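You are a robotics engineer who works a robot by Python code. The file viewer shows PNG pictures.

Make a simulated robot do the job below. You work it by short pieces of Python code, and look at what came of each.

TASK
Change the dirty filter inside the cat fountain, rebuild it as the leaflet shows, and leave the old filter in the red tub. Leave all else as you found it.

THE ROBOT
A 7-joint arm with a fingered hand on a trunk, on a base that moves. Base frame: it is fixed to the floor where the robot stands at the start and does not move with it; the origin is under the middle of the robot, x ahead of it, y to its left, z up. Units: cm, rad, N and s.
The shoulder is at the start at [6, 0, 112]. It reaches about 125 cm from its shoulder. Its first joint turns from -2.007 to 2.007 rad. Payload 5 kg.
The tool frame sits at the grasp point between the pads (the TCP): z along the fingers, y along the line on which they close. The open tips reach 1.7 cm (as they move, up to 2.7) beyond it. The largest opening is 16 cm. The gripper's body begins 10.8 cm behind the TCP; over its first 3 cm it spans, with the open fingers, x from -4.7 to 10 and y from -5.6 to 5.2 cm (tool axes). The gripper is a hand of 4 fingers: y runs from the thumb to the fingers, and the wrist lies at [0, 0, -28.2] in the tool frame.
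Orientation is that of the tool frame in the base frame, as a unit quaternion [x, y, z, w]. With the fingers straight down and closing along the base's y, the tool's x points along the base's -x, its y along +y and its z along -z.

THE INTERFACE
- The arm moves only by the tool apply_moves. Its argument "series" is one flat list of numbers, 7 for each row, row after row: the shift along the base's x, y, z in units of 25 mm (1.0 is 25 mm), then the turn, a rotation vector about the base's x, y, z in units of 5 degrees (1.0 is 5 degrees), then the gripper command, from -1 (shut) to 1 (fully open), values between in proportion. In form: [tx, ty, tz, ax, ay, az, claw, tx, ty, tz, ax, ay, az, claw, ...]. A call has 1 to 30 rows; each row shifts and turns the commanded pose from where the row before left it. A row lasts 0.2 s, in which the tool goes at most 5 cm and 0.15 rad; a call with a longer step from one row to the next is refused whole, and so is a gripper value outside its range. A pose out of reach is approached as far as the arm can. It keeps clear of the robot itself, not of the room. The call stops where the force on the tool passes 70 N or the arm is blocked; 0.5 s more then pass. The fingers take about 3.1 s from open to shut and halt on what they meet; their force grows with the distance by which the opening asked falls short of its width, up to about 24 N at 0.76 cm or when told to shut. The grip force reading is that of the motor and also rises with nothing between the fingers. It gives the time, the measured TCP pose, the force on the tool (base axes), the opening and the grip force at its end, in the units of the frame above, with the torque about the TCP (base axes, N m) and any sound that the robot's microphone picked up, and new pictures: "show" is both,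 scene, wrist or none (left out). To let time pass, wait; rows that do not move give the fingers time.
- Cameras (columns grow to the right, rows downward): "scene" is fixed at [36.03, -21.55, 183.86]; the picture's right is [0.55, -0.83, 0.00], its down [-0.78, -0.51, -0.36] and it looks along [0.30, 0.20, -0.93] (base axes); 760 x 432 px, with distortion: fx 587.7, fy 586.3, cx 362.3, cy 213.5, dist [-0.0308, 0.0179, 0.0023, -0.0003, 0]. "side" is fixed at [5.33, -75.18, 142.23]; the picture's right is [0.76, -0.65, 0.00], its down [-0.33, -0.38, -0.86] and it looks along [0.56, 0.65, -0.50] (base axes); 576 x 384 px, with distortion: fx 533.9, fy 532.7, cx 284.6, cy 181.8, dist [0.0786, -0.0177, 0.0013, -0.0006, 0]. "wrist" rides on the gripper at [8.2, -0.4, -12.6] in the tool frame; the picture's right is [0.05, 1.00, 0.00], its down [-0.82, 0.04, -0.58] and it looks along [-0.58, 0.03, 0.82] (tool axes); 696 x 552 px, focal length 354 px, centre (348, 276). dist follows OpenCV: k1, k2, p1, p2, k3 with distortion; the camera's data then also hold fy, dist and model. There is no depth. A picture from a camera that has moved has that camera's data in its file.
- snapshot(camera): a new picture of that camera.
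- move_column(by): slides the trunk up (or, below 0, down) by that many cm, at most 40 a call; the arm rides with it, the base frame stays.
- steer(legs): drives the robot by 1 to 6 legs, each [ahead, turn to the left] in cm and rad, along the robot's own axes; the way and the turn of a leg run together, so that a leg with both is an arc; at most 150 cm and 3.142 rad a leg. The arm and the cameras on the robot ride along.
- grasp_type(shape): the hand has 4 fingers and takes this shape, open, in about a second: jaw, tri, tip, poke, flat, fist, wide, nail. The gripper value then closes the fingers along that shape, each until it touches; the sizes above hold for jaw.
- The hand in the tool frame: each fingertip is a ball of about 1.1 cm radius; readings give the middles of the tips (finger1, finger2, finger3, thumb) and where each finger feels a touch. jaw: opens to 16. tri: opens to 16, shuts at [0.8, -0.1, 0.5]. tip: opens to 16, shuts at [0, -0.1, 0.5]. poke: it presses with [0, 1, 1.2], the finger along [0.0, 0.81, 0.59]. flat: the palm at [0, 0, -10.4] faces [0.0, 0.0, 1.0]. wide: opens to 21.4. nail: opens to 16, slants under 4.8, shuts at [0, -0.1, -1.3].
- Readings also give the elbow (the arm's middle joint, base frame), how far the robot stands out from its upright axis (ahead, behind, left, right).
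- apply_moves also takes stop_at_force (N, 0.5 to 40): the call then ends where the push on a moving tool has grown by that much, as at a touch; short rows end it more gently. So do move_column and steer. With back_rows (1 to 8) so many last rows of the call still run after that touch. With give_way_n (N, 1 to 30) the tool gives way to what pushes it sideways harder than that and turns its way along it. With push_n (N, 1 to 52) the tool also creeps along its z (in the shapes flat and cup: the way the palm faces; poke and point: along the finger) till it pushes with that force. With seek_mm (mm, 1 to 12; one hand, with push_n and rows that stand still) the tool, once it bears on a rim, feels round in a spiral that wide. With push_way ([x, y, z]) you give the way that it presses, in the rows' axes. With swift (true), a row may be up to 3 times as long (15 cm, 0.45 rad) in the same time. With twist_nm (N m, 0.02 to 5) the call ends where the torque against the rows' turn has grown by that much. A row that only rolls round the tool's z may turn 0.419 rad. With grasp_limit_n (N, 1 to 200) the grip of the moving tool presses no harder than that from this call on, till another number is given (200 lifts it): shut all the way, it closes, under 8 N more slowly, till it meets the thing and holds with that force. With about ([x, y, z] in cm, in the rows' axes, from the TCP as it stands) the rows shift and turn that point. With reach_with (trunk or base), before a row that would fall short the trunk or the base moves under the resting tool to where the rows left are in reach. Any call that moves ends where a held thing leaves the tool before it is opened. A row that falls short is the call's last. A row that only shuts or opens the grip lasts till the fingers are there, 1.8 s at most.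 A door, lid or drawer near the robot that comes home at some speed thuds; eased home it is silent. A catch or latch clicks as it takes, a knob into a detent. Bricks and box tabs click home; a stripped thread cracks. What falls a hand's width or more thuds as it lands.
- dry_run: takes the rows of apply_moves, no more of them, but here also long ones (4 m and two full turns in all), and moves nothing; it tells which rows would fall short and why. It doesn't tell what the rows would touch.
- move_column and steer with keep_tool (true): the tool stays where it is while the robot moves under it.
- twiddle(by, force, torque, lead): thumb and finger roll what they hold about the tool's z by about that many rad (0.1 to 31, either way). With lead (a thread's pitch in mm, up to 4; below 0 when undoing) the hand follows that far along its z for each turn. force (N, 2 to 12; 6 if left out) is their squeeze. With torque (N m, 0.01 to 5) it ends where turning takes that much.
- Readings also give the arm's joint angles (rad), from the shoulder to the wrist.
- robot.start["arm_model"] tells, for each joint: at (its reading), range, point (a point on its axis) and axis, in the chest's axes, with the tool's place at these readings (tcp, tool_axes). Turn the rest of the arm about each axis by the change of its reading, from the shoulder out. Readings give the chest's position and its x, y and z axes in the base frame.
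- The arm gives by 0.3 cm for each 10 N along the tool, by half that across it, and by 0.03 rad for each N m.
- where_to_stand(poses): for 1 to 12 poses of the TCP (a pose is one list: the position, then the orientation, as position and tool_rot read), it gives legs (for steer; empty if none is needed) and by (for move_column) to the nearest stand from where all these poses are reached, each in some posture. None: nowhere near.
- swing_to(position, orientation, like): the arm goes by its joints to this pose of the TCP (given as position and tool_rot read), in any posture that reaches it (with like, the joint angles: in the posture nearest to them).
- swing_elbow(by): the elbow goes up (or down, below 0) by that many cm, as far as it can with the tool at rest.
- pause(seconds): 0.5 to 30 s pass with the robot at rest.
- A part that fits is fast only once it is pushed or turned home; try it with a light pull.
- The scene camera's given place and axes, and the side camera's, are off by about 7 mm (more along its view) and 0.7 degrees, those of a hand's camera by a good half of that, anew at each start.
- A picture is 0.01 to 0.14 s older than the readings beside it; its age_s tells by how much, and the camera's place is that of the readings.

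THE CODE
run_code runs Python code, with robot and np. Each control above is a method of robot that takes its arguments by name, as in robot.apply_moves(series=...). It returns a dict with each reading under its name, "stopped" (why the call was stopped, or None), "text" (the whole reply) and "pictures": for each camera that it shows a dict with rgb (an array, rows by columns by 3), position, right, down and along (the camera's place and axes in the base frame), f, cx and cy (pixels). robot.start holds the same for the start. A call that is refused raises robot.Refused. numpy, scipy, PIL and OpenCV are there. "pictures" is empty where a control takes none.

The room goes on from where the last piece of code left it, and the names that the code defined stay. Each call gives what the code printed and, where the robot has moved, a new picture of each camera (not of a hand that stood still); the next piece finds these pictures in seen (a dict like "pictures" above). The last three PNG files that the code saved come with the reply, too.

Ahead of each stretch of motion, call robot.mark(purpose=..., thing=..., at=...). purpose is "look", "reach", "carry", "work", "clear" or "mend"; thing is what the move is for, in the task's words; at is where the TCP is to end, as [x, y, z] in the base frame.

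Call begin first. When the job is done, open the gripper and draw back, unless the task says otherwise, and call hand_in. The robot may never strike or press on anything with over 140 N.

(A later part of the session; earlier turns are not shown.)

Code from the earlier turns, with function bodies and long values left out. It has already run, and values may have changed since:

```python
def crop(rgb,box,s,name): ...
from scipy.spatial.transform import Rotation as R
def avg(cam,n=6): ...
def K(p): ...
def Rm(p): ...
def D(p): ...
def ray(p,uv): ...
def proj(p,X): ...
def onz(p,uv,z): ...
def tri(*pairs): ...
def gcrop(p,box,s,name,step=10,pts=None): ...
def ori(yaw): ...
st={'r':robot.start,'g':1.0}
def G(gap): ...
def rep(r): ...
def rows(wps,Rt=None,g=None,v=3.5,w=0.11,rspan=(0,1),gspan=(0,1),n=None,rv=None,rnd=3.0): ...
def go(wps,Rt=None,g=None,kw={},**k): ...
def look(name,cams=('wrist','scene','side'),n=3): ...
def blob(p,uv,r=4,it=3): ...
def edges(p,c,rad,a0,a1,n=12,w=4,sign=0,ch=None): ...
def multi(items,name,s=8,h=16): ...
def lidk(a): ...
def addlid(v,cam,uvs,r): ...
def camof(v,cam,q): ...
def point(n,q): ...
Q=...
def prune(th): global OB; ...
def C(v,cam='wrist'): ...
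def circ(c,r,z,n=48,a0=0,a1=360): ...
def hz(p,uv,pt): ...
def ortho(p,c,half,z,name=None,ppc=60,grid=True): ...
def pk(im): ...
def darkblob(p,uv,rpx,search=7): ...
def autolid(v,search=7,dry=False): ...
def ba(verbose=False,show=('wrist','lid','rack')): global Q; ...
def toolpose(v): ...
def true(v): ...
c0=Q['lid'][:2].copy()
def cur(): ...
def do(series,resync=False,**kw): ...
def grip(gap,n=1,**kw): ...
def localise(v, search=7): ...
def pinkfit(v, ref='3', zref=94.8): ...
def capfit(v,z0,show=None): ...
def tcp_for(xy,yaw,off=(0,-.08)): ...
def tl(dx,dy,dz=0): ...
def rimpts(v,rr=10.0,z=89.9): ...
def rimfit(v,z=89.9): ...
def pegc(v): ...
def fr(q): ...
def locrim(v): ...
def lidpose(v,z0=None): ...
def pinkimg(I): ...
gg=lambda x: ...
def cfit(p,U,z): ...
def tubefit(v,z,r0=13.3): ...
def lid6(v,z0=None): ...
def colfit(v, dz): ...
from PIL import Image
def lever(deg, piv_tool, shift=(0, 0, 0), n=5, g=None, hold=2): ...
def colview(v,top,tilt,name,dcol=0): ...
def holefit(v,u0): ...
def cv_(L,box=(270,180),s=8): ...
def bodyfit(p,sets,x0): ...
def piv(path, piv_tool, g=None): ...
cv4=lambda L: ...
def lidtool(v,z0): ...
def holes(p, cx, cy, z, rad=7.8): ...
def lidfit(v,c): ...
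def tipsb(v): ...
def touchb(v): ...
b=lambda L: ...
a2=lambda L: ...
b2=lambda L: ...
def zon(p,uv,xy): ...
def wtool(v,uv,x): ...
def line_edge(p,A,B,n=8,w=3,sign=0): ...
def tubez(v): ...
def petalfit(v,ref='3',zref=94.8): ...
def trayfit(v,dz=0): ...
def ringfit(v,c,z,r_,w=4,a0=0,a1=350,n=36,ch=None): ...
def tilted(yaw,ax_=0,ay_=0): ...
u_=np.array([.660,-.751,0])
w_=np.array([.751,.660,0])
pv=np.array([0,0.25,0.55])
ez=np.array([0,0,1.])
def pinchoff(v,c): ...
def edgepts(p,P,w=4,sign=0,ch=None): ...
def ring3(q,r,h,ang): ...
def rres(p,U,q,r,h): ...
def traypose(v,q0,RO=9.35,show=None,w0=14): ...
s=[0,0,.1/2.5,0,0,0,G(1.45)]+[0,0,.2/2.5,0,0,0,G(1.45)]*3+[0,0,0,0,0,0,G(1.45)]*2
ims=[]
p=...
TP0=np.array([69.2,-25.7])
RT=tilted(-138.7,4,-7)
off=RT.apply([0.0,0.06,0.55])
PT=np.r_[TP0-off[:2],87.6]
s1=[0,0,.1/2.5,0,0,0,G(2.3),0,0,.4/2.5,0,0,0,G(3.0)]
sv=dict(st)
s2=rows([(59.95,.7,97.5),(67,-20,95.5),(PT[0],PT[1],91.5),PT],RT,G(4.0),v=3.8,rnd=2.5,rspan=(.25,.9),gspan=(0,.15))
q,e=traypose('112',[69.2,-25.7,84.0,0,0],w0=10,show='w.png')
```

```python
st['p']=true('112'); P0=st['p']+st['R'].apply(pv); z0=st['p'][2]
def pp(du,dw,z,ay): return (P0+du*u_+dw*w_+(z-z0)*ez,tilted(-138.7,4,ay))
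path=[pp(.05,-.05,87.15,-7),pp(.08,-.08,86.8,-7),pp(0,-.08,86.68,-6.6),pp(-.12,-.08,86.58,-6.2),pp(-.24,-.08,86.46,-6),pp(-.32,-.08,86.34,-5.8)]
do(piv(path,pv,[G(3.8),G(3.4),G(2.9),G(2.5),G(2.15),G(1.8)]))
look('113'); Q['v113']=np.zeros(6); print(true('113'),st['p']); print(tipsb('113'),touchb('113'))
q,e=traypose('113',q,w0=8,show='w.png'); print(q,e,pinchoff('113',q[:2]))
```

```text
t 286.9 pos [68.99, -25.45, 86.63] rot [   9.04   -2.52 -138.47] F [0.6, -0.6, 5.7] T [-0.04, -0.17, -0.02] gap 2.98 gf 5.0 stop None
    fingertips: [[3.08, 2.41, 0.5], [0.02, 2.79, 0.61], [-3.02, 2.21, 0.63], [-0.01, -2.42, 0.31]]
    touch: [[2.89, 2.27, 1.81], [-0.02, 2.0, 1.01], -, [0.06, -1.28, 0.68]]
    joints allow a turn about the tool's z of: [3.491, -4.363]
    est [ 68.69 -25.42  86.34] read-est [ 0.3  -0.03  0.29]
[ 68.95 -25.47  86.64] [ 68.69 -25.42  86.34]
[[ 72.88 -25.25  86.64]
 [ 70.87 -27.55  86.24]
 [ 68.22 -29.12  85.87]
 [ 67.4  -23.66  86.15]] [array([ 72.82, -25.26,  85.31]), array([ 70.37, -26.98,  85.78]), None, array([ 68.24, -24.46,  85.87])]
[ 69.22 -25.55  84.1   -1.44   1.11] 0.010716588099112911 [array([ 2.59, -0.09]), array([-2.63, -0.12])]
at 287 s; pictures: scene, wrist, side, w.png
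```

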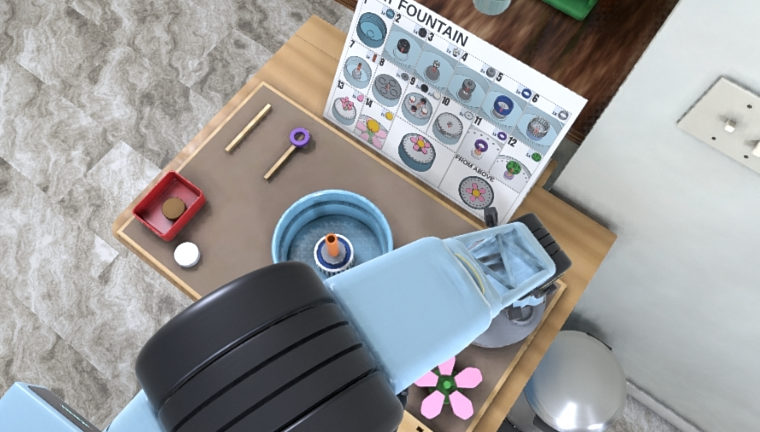

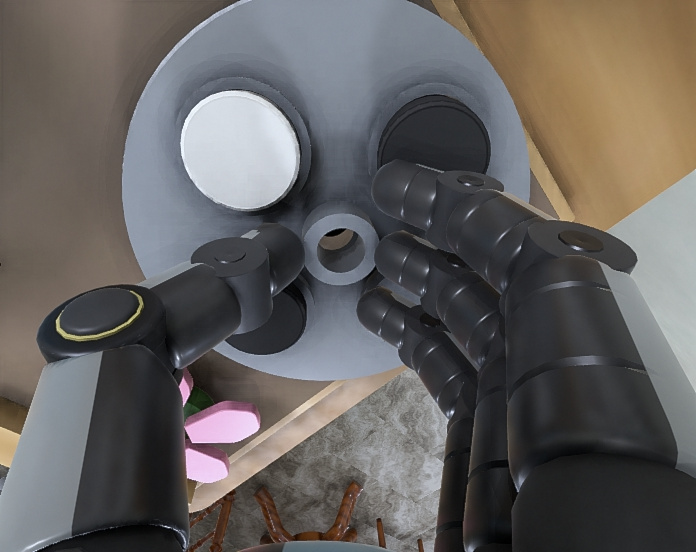

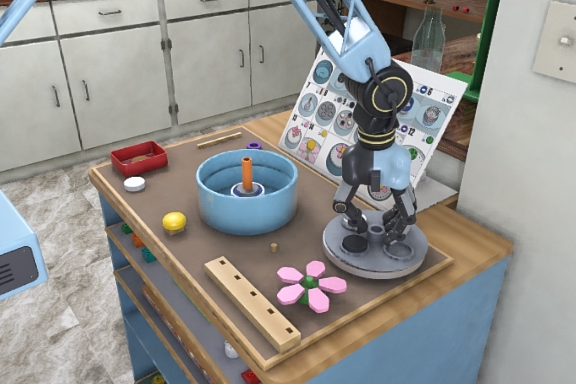

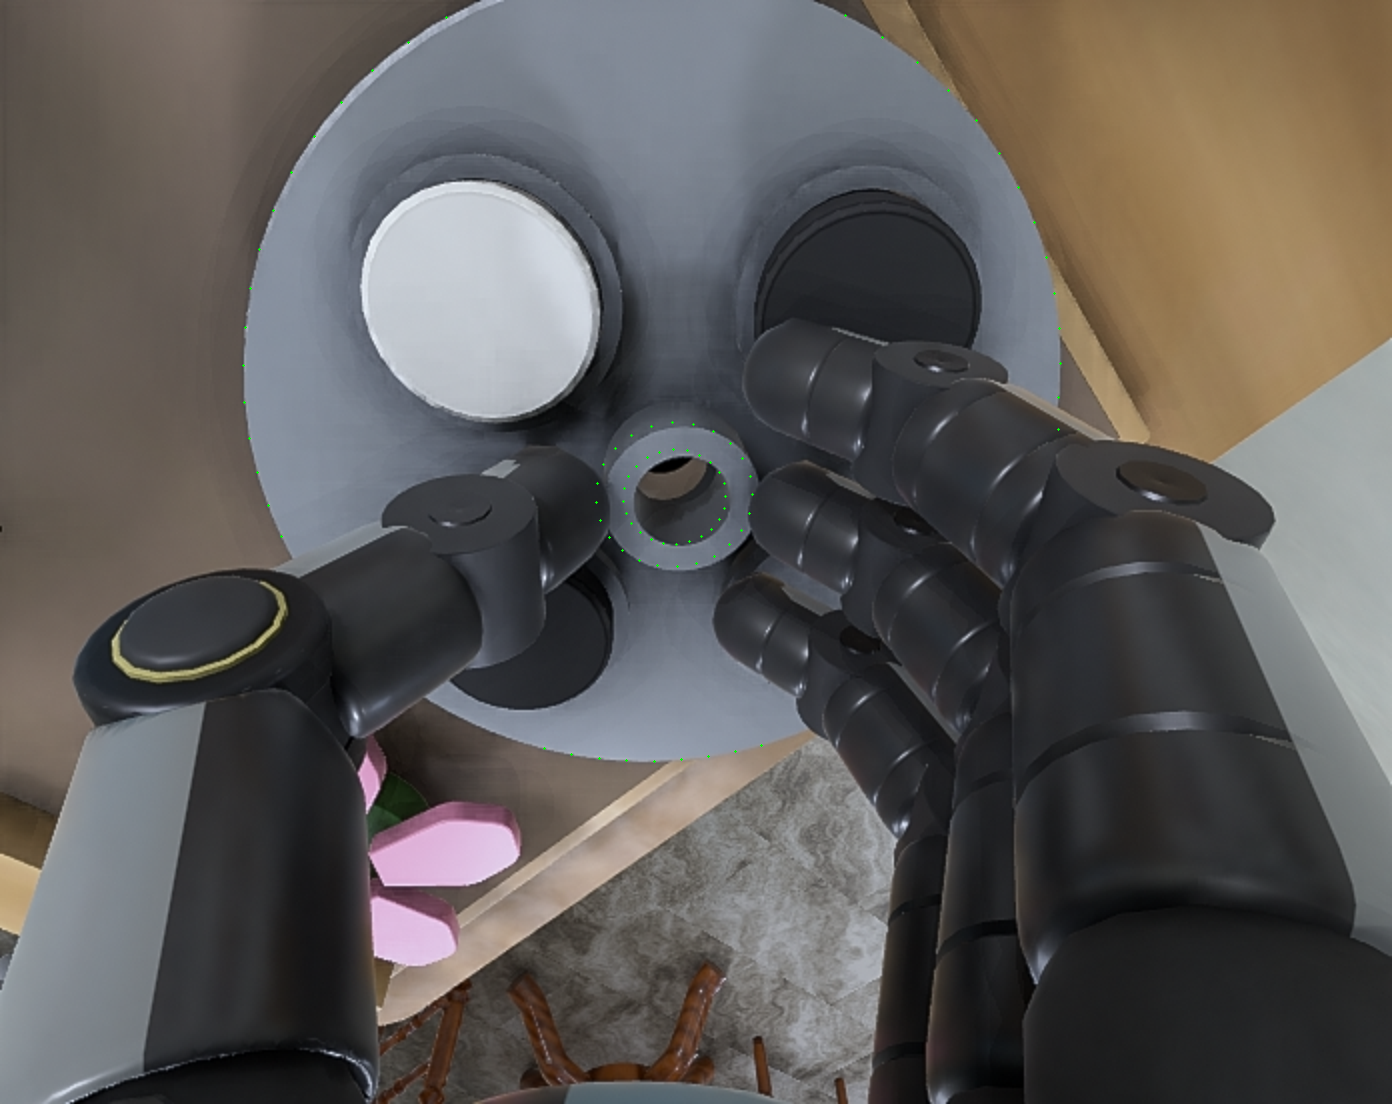

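```python
P0=st['p']+st['R'].apply(pv); z0=st['p'][2]
path=[pp(0,0,86.45,-6.2),pp(-.03,0,86.42,-6.2),pp(-.06,0,86.36,-6)]
do(piv(path,pv,[G(1.7),G(1.5),G(1.4)]))
look('114'); Q['v114']=np.zeros(6); print(true('114'),st['p']); print(tipsb('114'),touchb('114'))
q,e=traypose('114',q,w0=8,show='w.png'); print(q,e,pinchoff('114',q[:2]))
```

```text
t 287.7 pos [68.99, -25.44, 86.64] rot [   9.04   -2.52 -138.47] F [-0.2, -1.5, 8.4] T [-0.02, -0.14, 0.0] gap 2.87 gf 5.0 stop None
    fingertips: [[3.08, 2.41, 0.5], [0.02, 2.79, 0.61], [-2.99, 2.16, 0.6], [-0.01, -2.42, 0.31]]
    touch: [[2.76, 2.16, 1.81], [0.05, 2.06, 0.93], -, [-0.03, -1.43, 0.72]]
    joints allow a turn about the tool's z of: [3.491, -4.363]
    est [ 68.65 -25.38  86.36] read-est [ 0.34 -0.06  0.28]
[ 68.95 -25.46  86.65] [ 68.65 -25.38  86.36]
[[ 72.89 -25.24  86.65]
 [ 70.87 -27.54  86.25]
 [ 68.21 -29.05  85.91]
 [ 67.4  -23.65  86.16]] [array([ 72.65, -25.25,  85.29]), array([ 70.46, -26.97,  85.88]), None, array([ 68.09, -24.4 ,  85.83])]
[ 69.23 -25.56  84.08  -1.2    0.65] 0.013952410239062019 [array([ 2.57, -0.08]), array([-2.64, -0.11])]
at 288 s; pictures: scene, wrist, side, w.png
```

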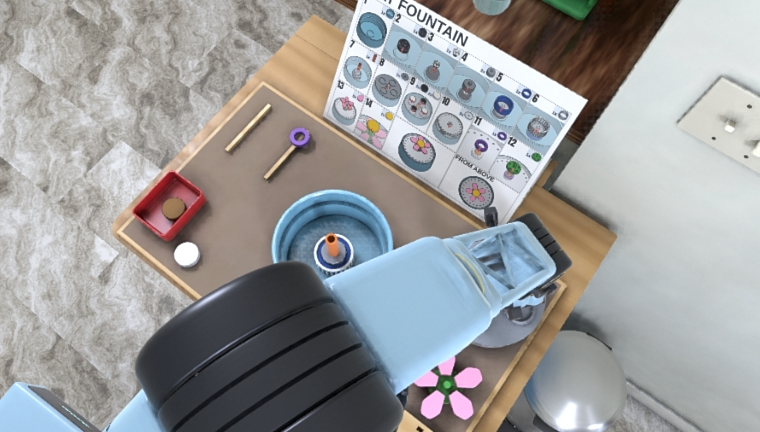

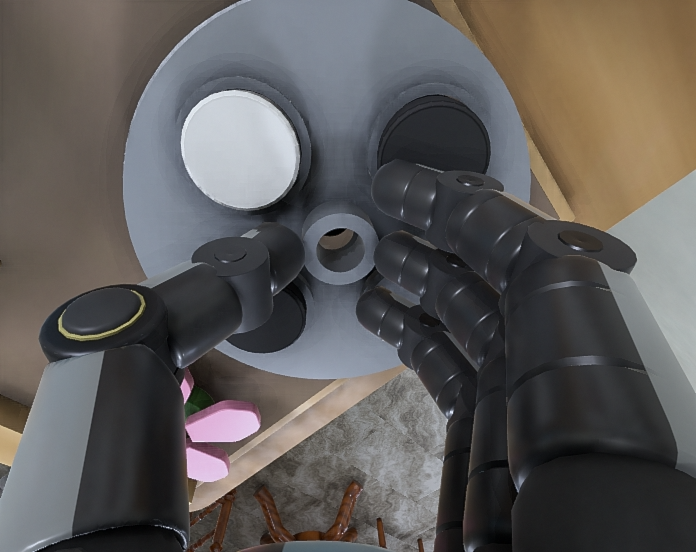

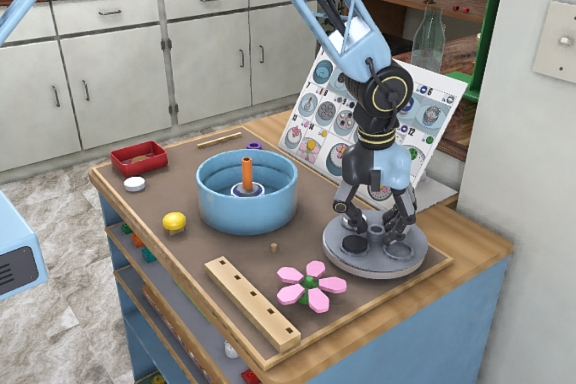

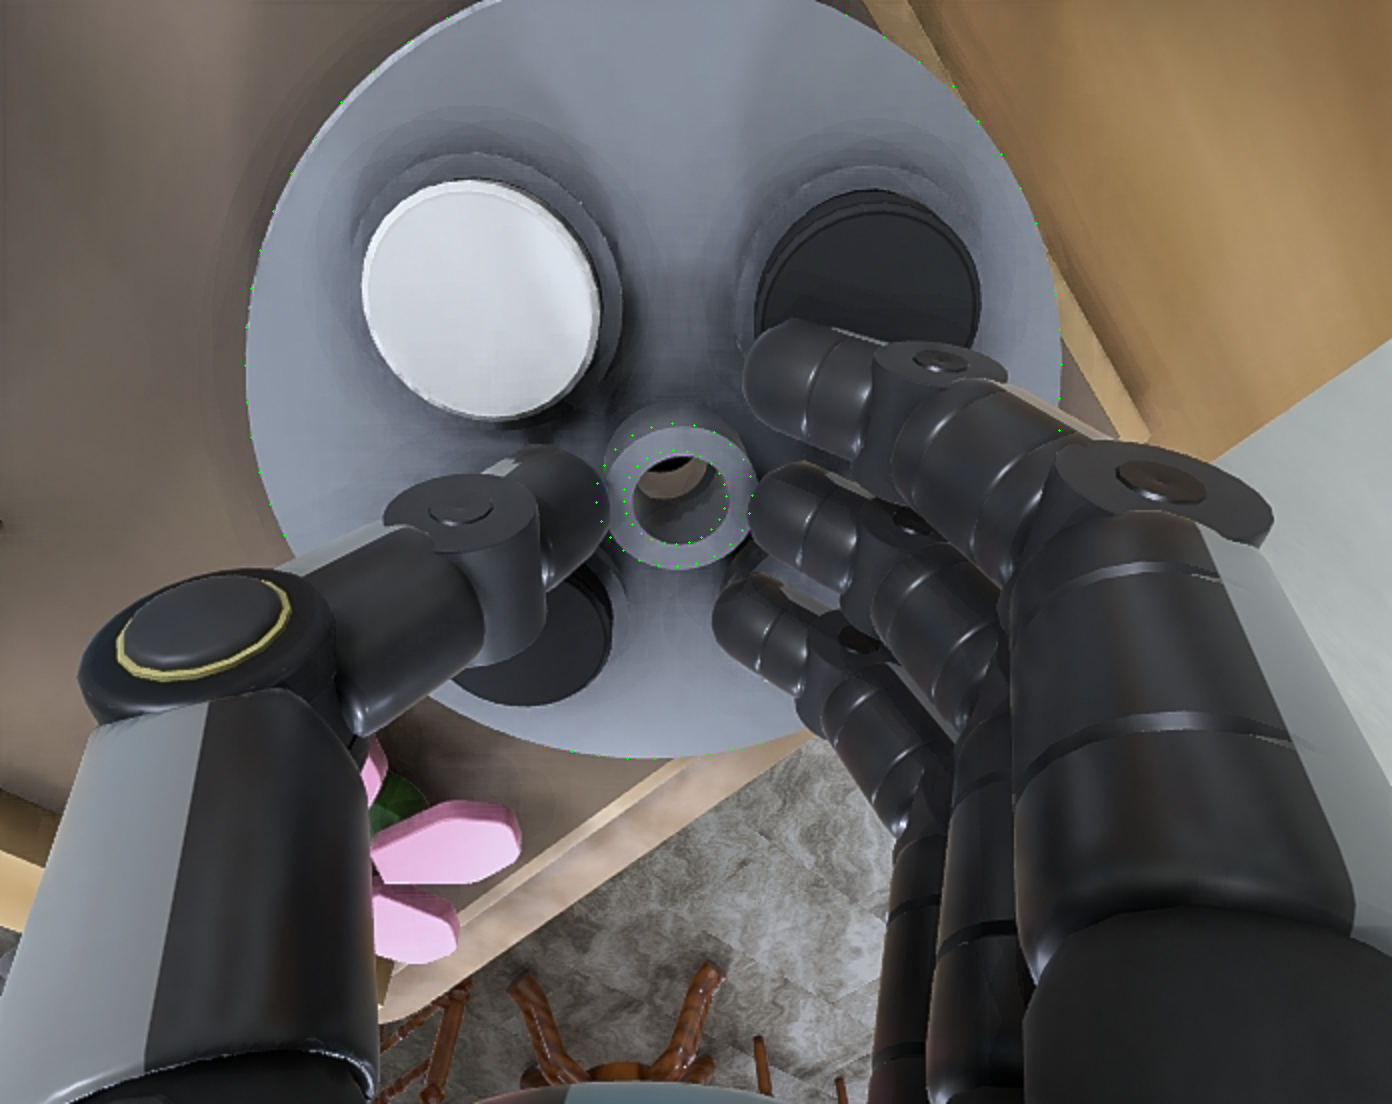

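```python
P0=st['p']+st['R'].apply(pv); z0=st['p'][2]
path=[pp(.2,.08,86.62,-7.5),pp(.15,.08,86.62,-7.4),pp(.06,.08,86.59,-6.5),pp(-.02,.08,86.53,-6.0),pp(-.06,.08,86.46,-6.0)]
do(piv(path,pv,[G(3.2),G(2.65),G(2.3),G(2.0),G(1.8)]))
look('115'); Q['v115']=np.zeros(6); print(true('115'),st['p']); print(tipsb('115'),touchb('115'))
q,e=traypose('115',q,w0=8,show='w.png'); print(q,e,pinchoff('115',q[:2]))
```

```text
t 289.4 pos [68.88, -25.37, 86.56] rot [   9.05   -2.08 -138.58] F [0.2, 0.4, 3.2] T [-0.04, -0.02, 0.02] gap 2.5 gf 11.0 stop None
    fingertips: [[2.95, 1.88, 0.48], [0.01, 2.9, 0.59], [-2.98, 1.77, 0.43], [0.06, -2.23, 0.26]]
    touch: [-, [-0.03, 2.05, 0.93], -, [-0.13, -1.22, 0.74]]
    joints allow a turn about the tool's z of: [3.491, -4.363]
    est [ 68.67 -25.28  86.46] read-est [ 0.21 -0.09  0.1 ]
[ 68.79 -25.32  86.59] [ 68.67 -25.28  86.46]
[[ 72.28 -24.79  86.55]
 [ 70.77 -27.49  86.2 ]
 [ 67.78 -28.61  85.97]
 [ 67.41 -23.6   86.18]] [None, array([ 70.22, -26.87,  85.8 ]), None, array([ 67.98, -24.47,  85.76])]
[ 69.15 -25.64  84.09   0.36   0.14] 0.004130380835729142 [array([ 2.45, -0.  ]), array([-2.69,  0.04])]
at 289 s; pictures: scene, wrist, side, w.png
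```

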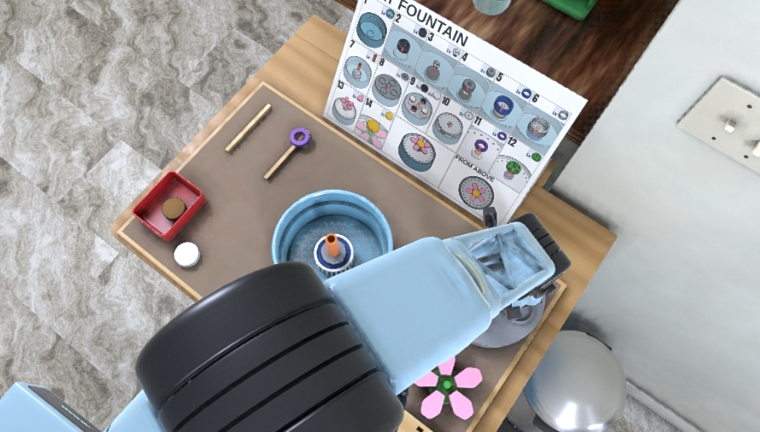

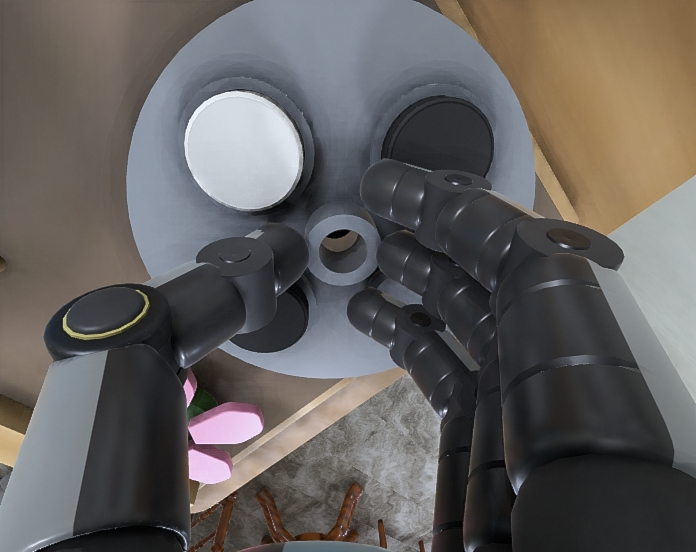

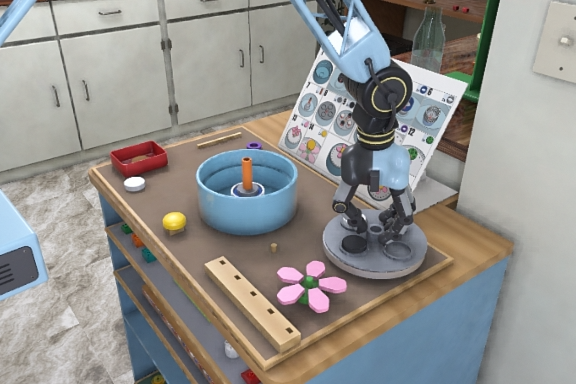

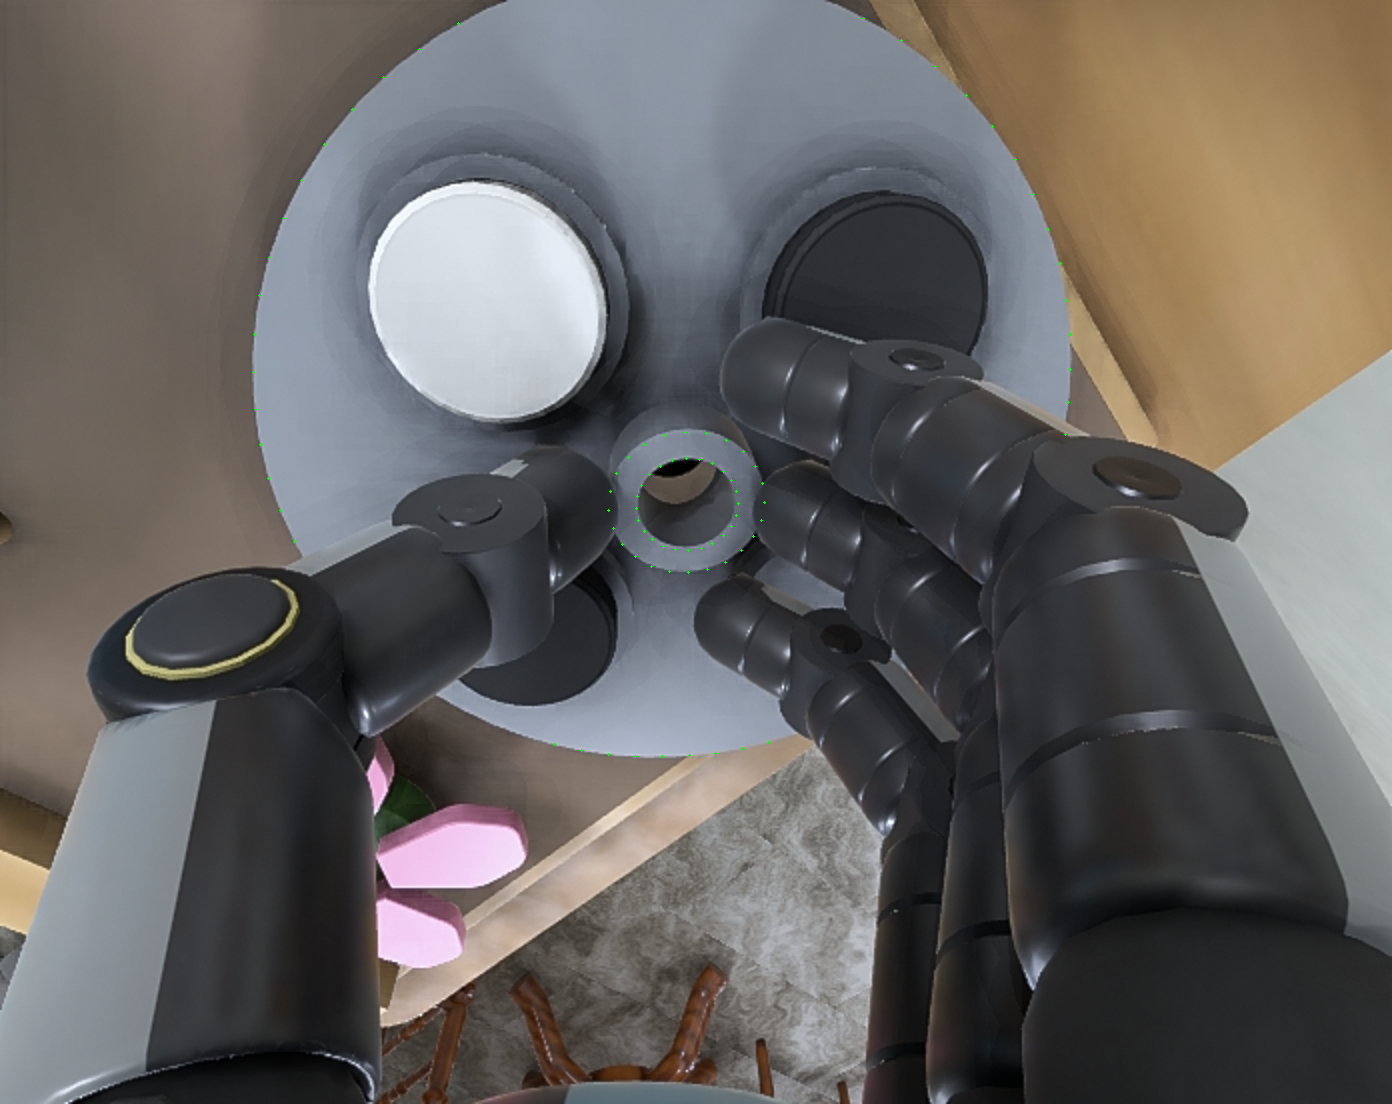

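```python
P0=st['p']+st['R'].apply(pv); z0=st['p'][2]
path=[pp(-.05,0,86.42,-6),pp(-.07,-.02,86.25,-5.6),pp(-.07,-.05,86.05,-5.1),pp(-.07,-.08,85.88,-4.6),pp(-.07,-.08,85.76,-4.5)]
do(piv(path,pv,[G(1.4)]*5))
look('116'); Q['v116']=np.zeros(6); print(true('116'),st['p']); print(tipsb('116'),touchb('116'))
q,e=traypose('116',q,w0=8,show='w.png'); print(q,e,pinchoff('116',q[:2]))
```

```text
t 290.9 pos [68.72, -25.17, 86.43] rot [   7.7    -2.96 -138.31] F [-0.2, 3.2, 16.5] T [-0.1, -0.1, -0.01] gap 2.2 gf 21.4 stop None
    fingertips: [[2.99, 1.35, 0.33], [0.0, 3.01, 0.57], [-2.91, 1.18, 0.27], [0.0, -2.04, 0.33]]
    touch: [-, [-0.03, 2.35, 0.81], -, [0.05, -1.02, 0.54]]
    joints allow a turn about the tool's z of: [3.491, -4.363]
    est [ 68.58 -25.27  85.76] read-est [0.14 0.1  0.67]
[ 68.67 -25.21  86.45] [ 68.58 -25.27  85.76]
[[ 71.82 -24.24  86.47]
 [ 70.71 -27.46  86.11]
 [ 67.31 -28.02  86.03]
 [ 67.37 -23.68  85.96]] [None, array([ 70.28, -26.99,  85.82]), None, array([ 68.1 , -24.41,  85.84])]
[ 69.17 -25.65  84.07   0.26   0.17] 0.005550581169867286 [array([ 2.39, -0.04]), array([-2.67, -0.05])]
at 291 s; pictures: scene, wrist, side, w.png
```

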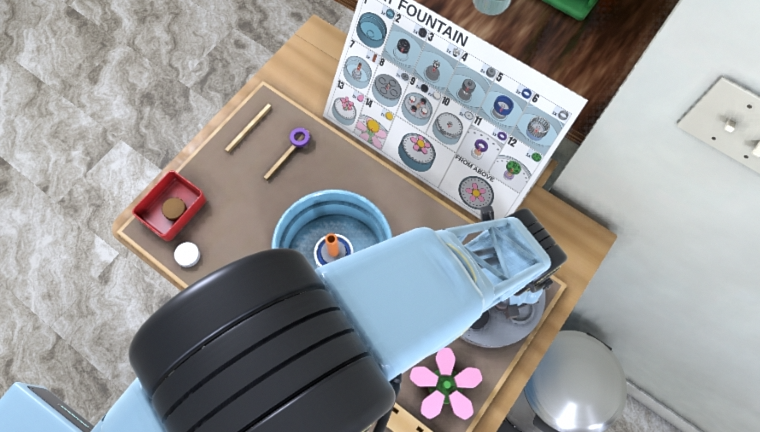

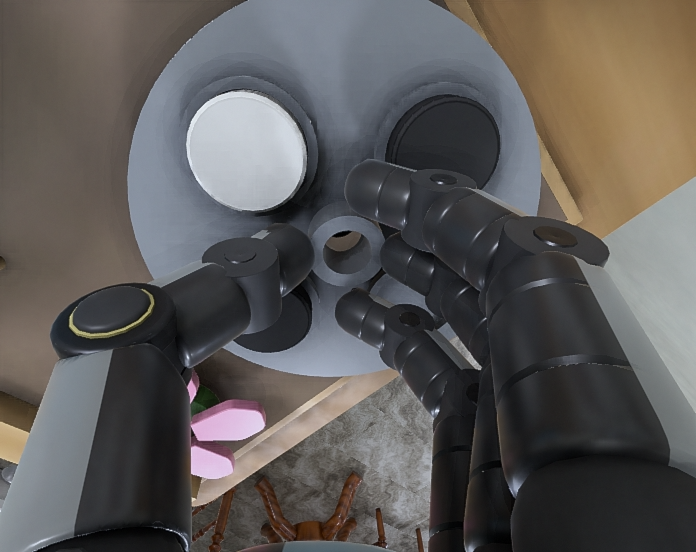

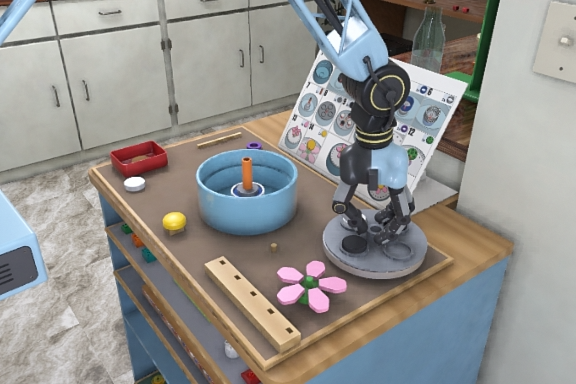

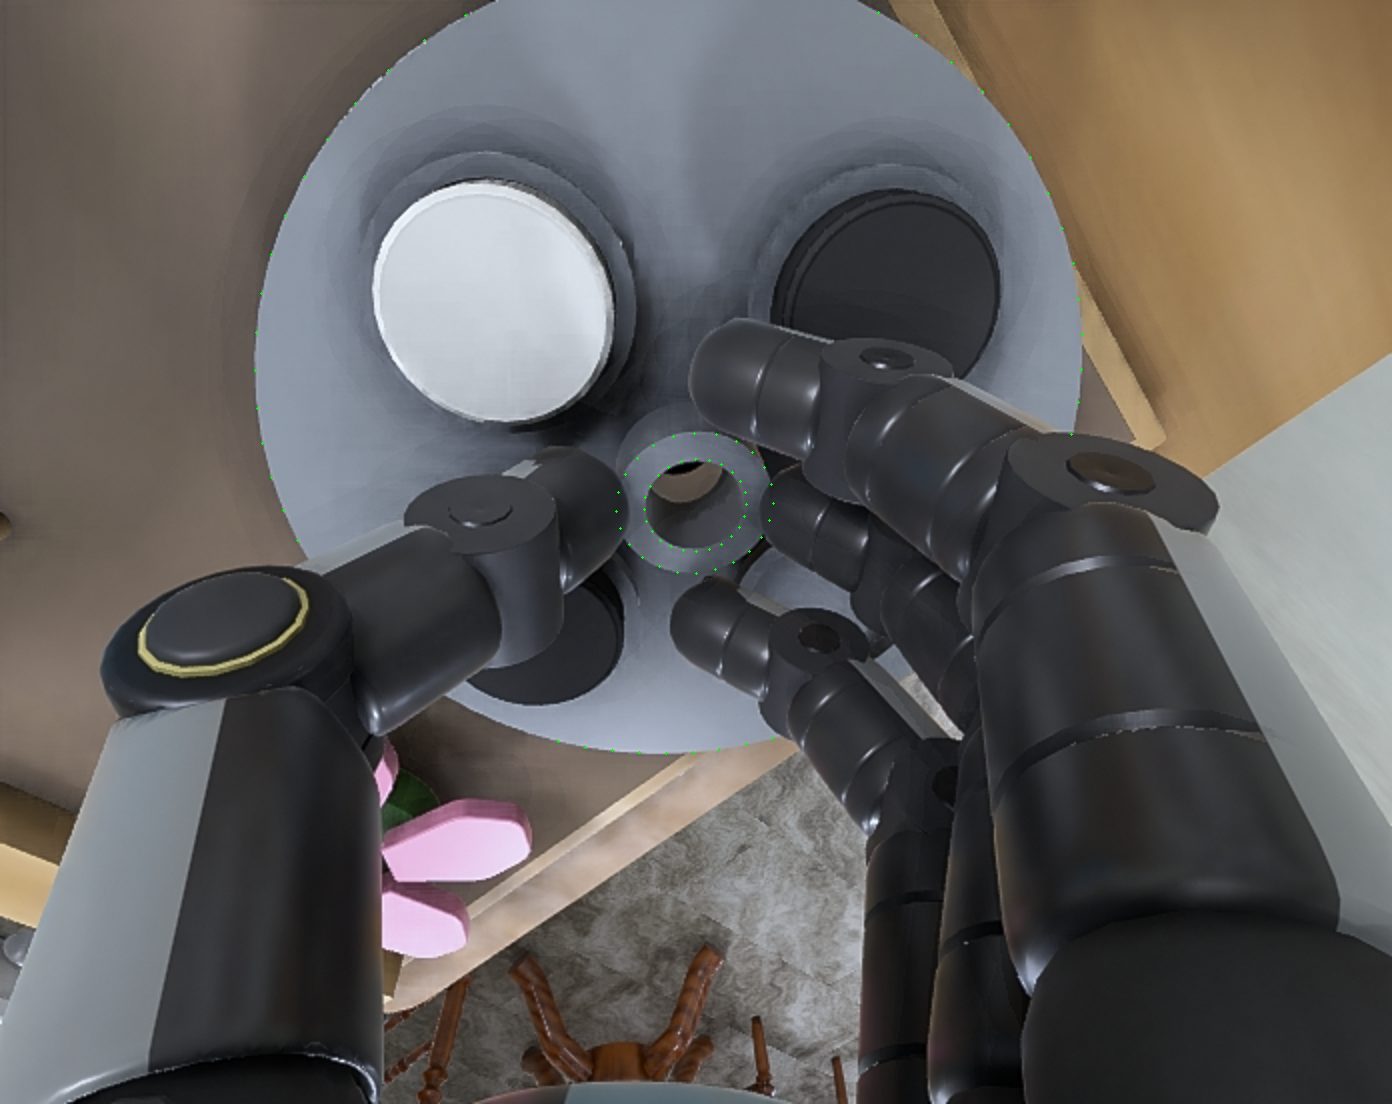

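```python
do([0,0,-.1/2.5,0,0,0,G(1.85),0,0,0,0,0,0,G(1.85)])
look('117'); Q['v117']=np.zeros(6); print(true('117'),st['p']); print(tipsb('117'),touchb('117'))
q,e=traypose('117',q,w0=8,show='w.png'); print(q,e,pinchoff('117',q[:2]))
```

```text
t 291.8 pos [68.76, -25.25, 85.87] rot [   7.42   -2.82 -138.53] F [-2.4, 2.4, 7.8] T [-0.01, -0.01, 0.0] gap 2.24 gf 12.7 stop None
    fingertips: [[3.04, 1.51, 0.51], [0.0, 3.13, 0.67], [-2.97, 1.32, 0.5], [-0.02, -1.89, 0.19]]
    touch: [-, [0.23, 2.55, 0.62], -, [-0.06, -0.94, 0.36]]
    joints allow a turn about the tool's z of: [3.491, -4.363]
    est [ 68.58 -25.27  85.66] read-est [0.18 0.02 0.21]
[ 68.66 -25.19  85.91] [ 68.58 -25.27  85.66]
[[ 71.98 -24.32  85.75]
 [ 70.79 -27.55  85.47]
 [ 67.36 -28.15  85.27]
 [ 67.43 -23.79  85.59]] [None, array([ 70.57, -26.96,  85.49]), None, array([ 68.04, -24.53,  85.48])]
[ 69.24 -25.7   83.79   0.13   0.13] 0.005958078688134805 [array([ 2.41, -0.06]), array([-2.63, -0.1 ])]
at 292 s; pictures: scene, wrist, side, w.png
```

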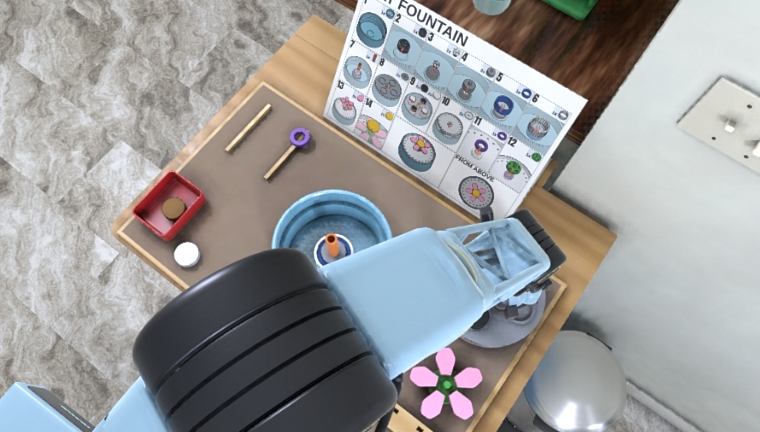

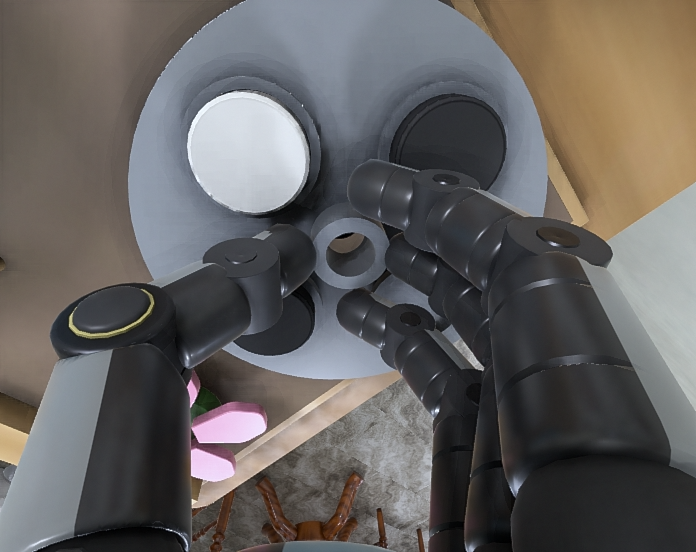

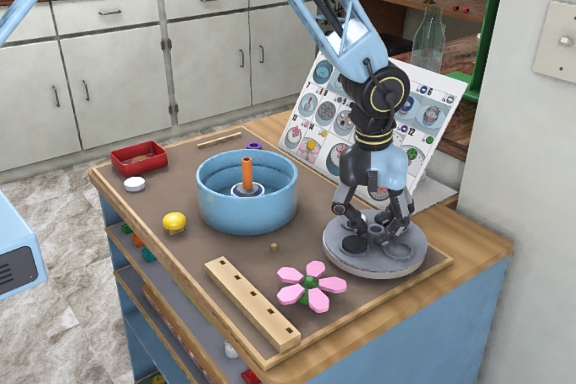

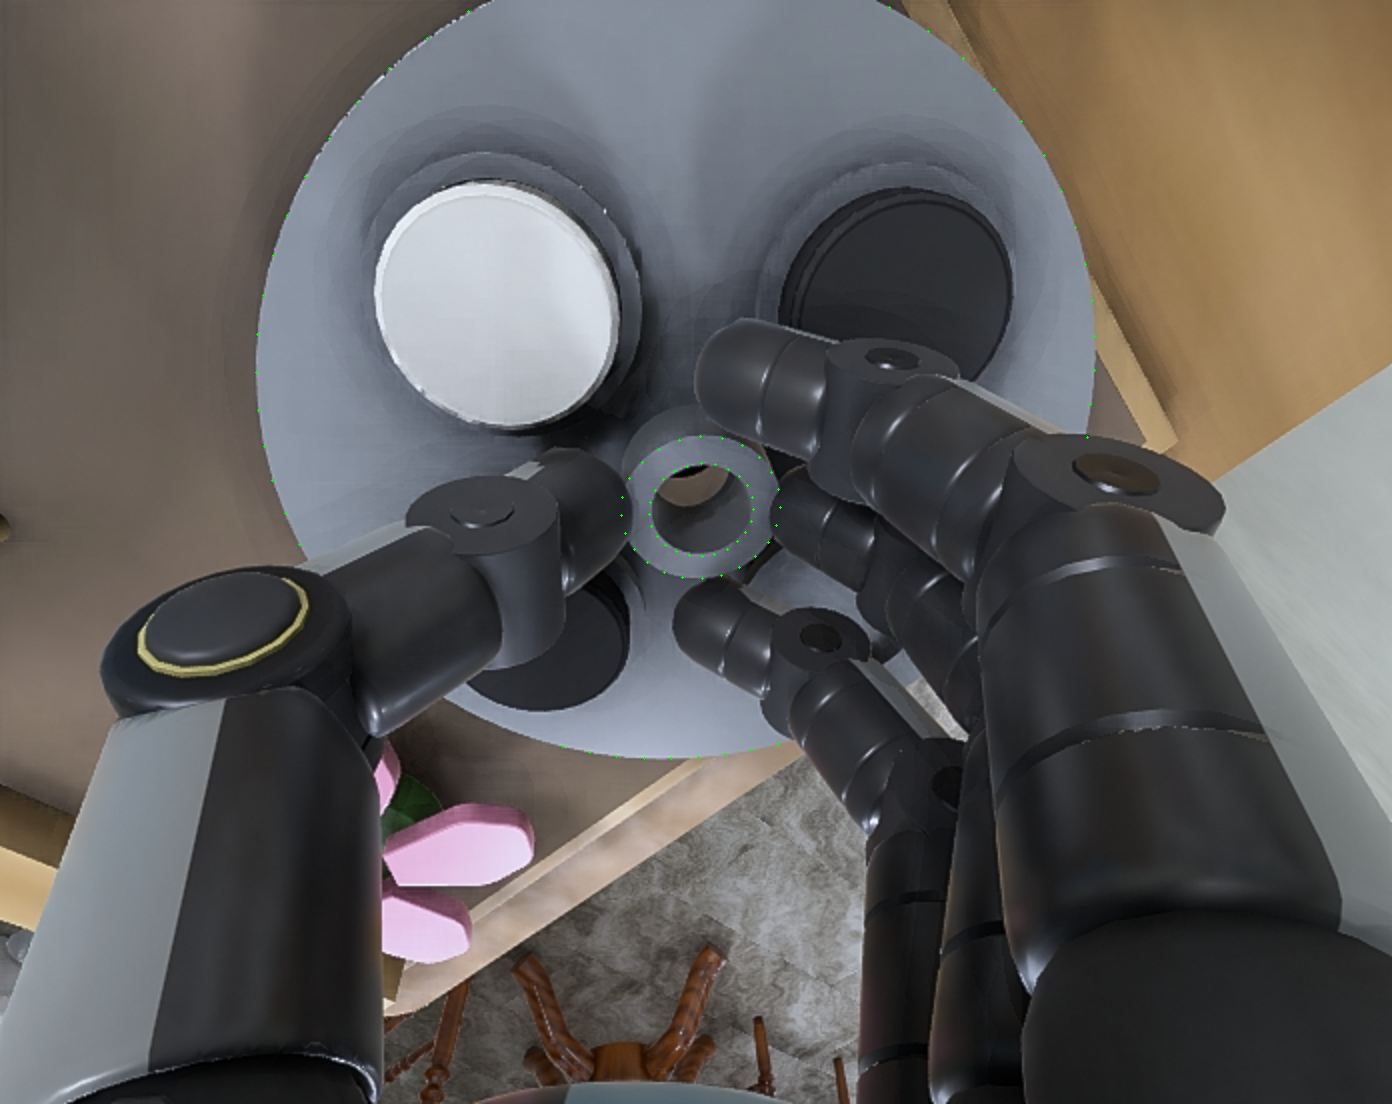

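```python
ims=[]
for v in ['106','107','116','117']:
    gcrop(C(v,'side'),(315,205,440,290),6,'a.png',step=10); ims.append(np.array(Image.open('a.png')))
Image.fromarray(np.vstack([np.hstack(ims[:2]),np.hstack(ims[2:])])).save('a.png')
look('118'); Q['v118']=np.zeros(6); print(true('118')); print(traypose('118',q,w0=8))
```

```text
[ 68.66 -25.19  85.91]
(array([ 69.24, -25.7 ,  83.79,   0.12,   0.14]), np.float64(0.0066050161415347475))
at 292 s; pictures: a.png
```

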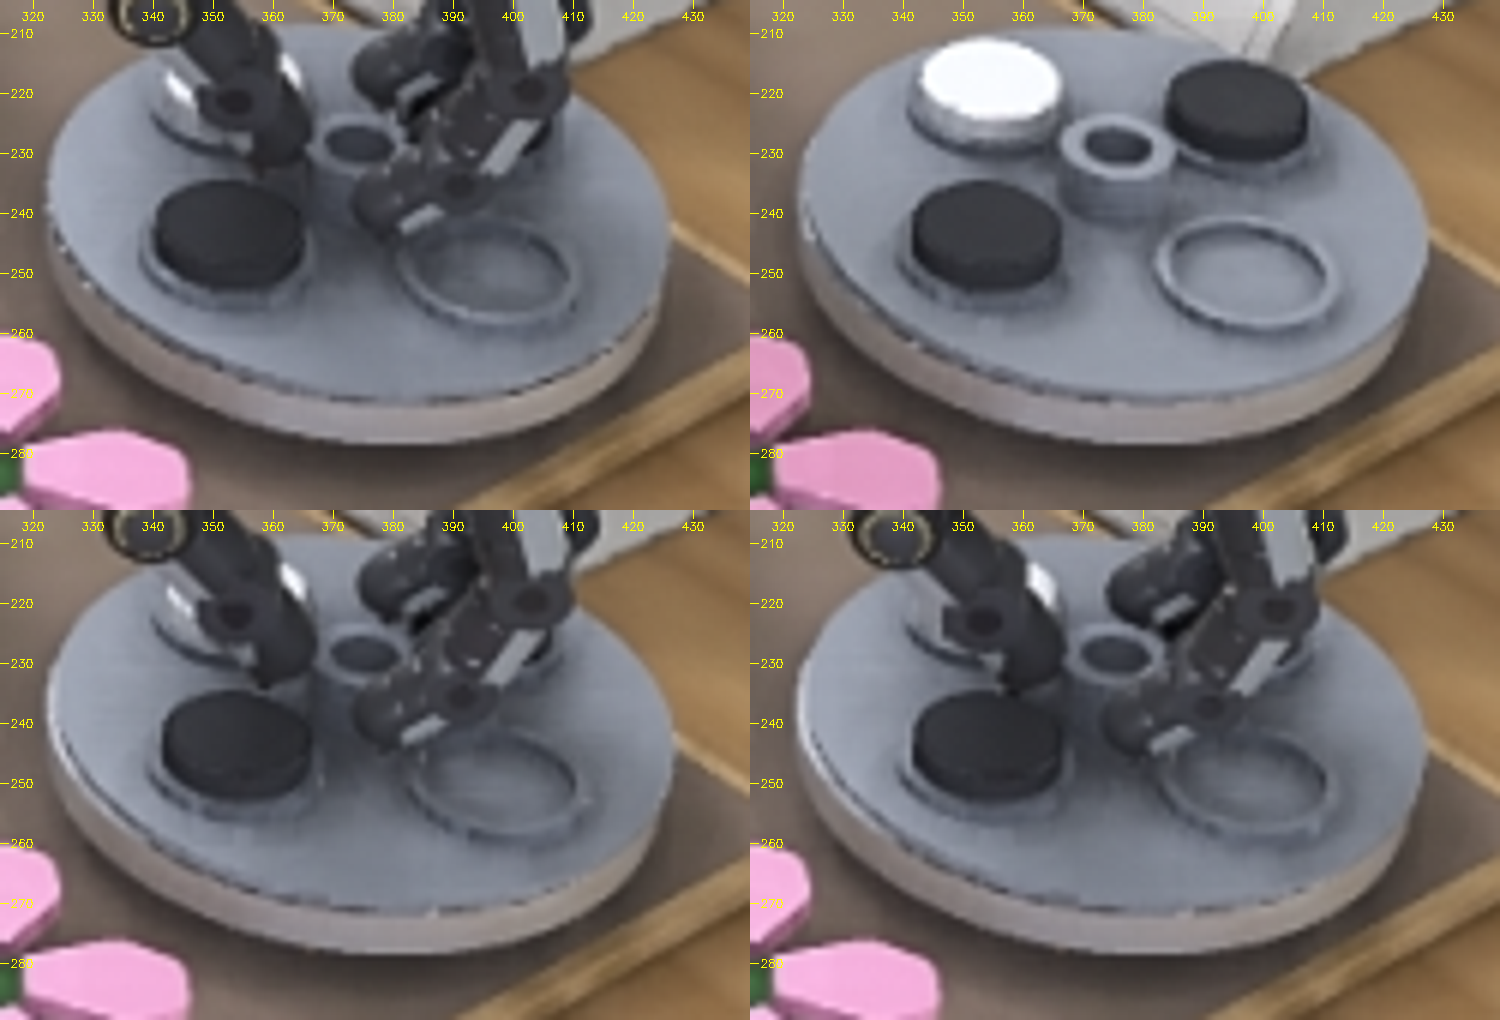

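```python
robot.mark(purpose='carry',thing='filter tray',at=[59.6,1.2,89.0])
s=[0,0,-.2/2.5,0,0,0,G(1.85), *((-.1*u_+.45*ez)/2.5),0,0,0,G(1.85), 0,0,.3/2.5,0,0,0,G(1.35),0,0,.5/2.5,0,0,0,G(1.3),0,0,.7/2.5,0,0,0,G(1.3),0,0,.5/2.5,0,0,0,G(1.3)]
do(s)
look('119'); Q['v119']=np.zeros(6); print(true('119'),st['p']); print(tipsb('119'),touchb('119'))
q,e=traypose('119',np.r_[q[:2],true('119')[2]-2.1,0,0],w0=10,show='w.png'); print(q,e,pinchoff('119',q[:2]))
Mt=toolpose('119')[1]; TRAY_T=Mt.T@(q[:3]-true('119')); TRAY_N=Mt.T@R.from_rotvec([q[3],q[4],0],degrees=True).apply([0,0,1]); print(TRAY_T,TRAY_N)
```

```text
t 293.5 pos [68.62, -25.2, 87.96] rot [   7.11   -2.52 -138.44] F [-0.4, -0.3, -0.8] T [-0.02, 0.03, -0.02] gap 2.06 gf 20.1 stop None
    fingertips: [[3.05, 1.62, 0.41], [-0.05, 3.26, 0.79], [-2.92, 1.47, 0.38], [0.05, -1.98, 0.24]]
    touch: [-, [0.18, 2.41, 0.72], -, [0.02, -0.93, 0.42]]
    joints allow a turn about the tool's z of: [3.316, -4.363]
    est [ 68.51 -25.19  87.91] read-est [ 0.11 -0.01  0.05]
[ 68.58 -25.19  87.98] [ 68.51 -25.19  87.91]
[[ 71.97 -24.39  87.92]
 [ 70.77 -27.67  87.41]
 [ 67.41 -28.22  87.47]
 [ 67.34 -23.67  87.61]] [None, array([ 70.37, -26.88,  87.44]), None, array([ 68.03, -24.48,  87.5 ])]
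[ 69.25 -25.66  85.95  -0.9    0.23] 0.004981442943680747 [array([ 2.52, -0.19]), array([-2.75, -0.12])]
[0.03 0.65 2.08] [ 0.09  0.06 -0.99]
at 294 s; pictures: scene, wrist, side, w.png
```

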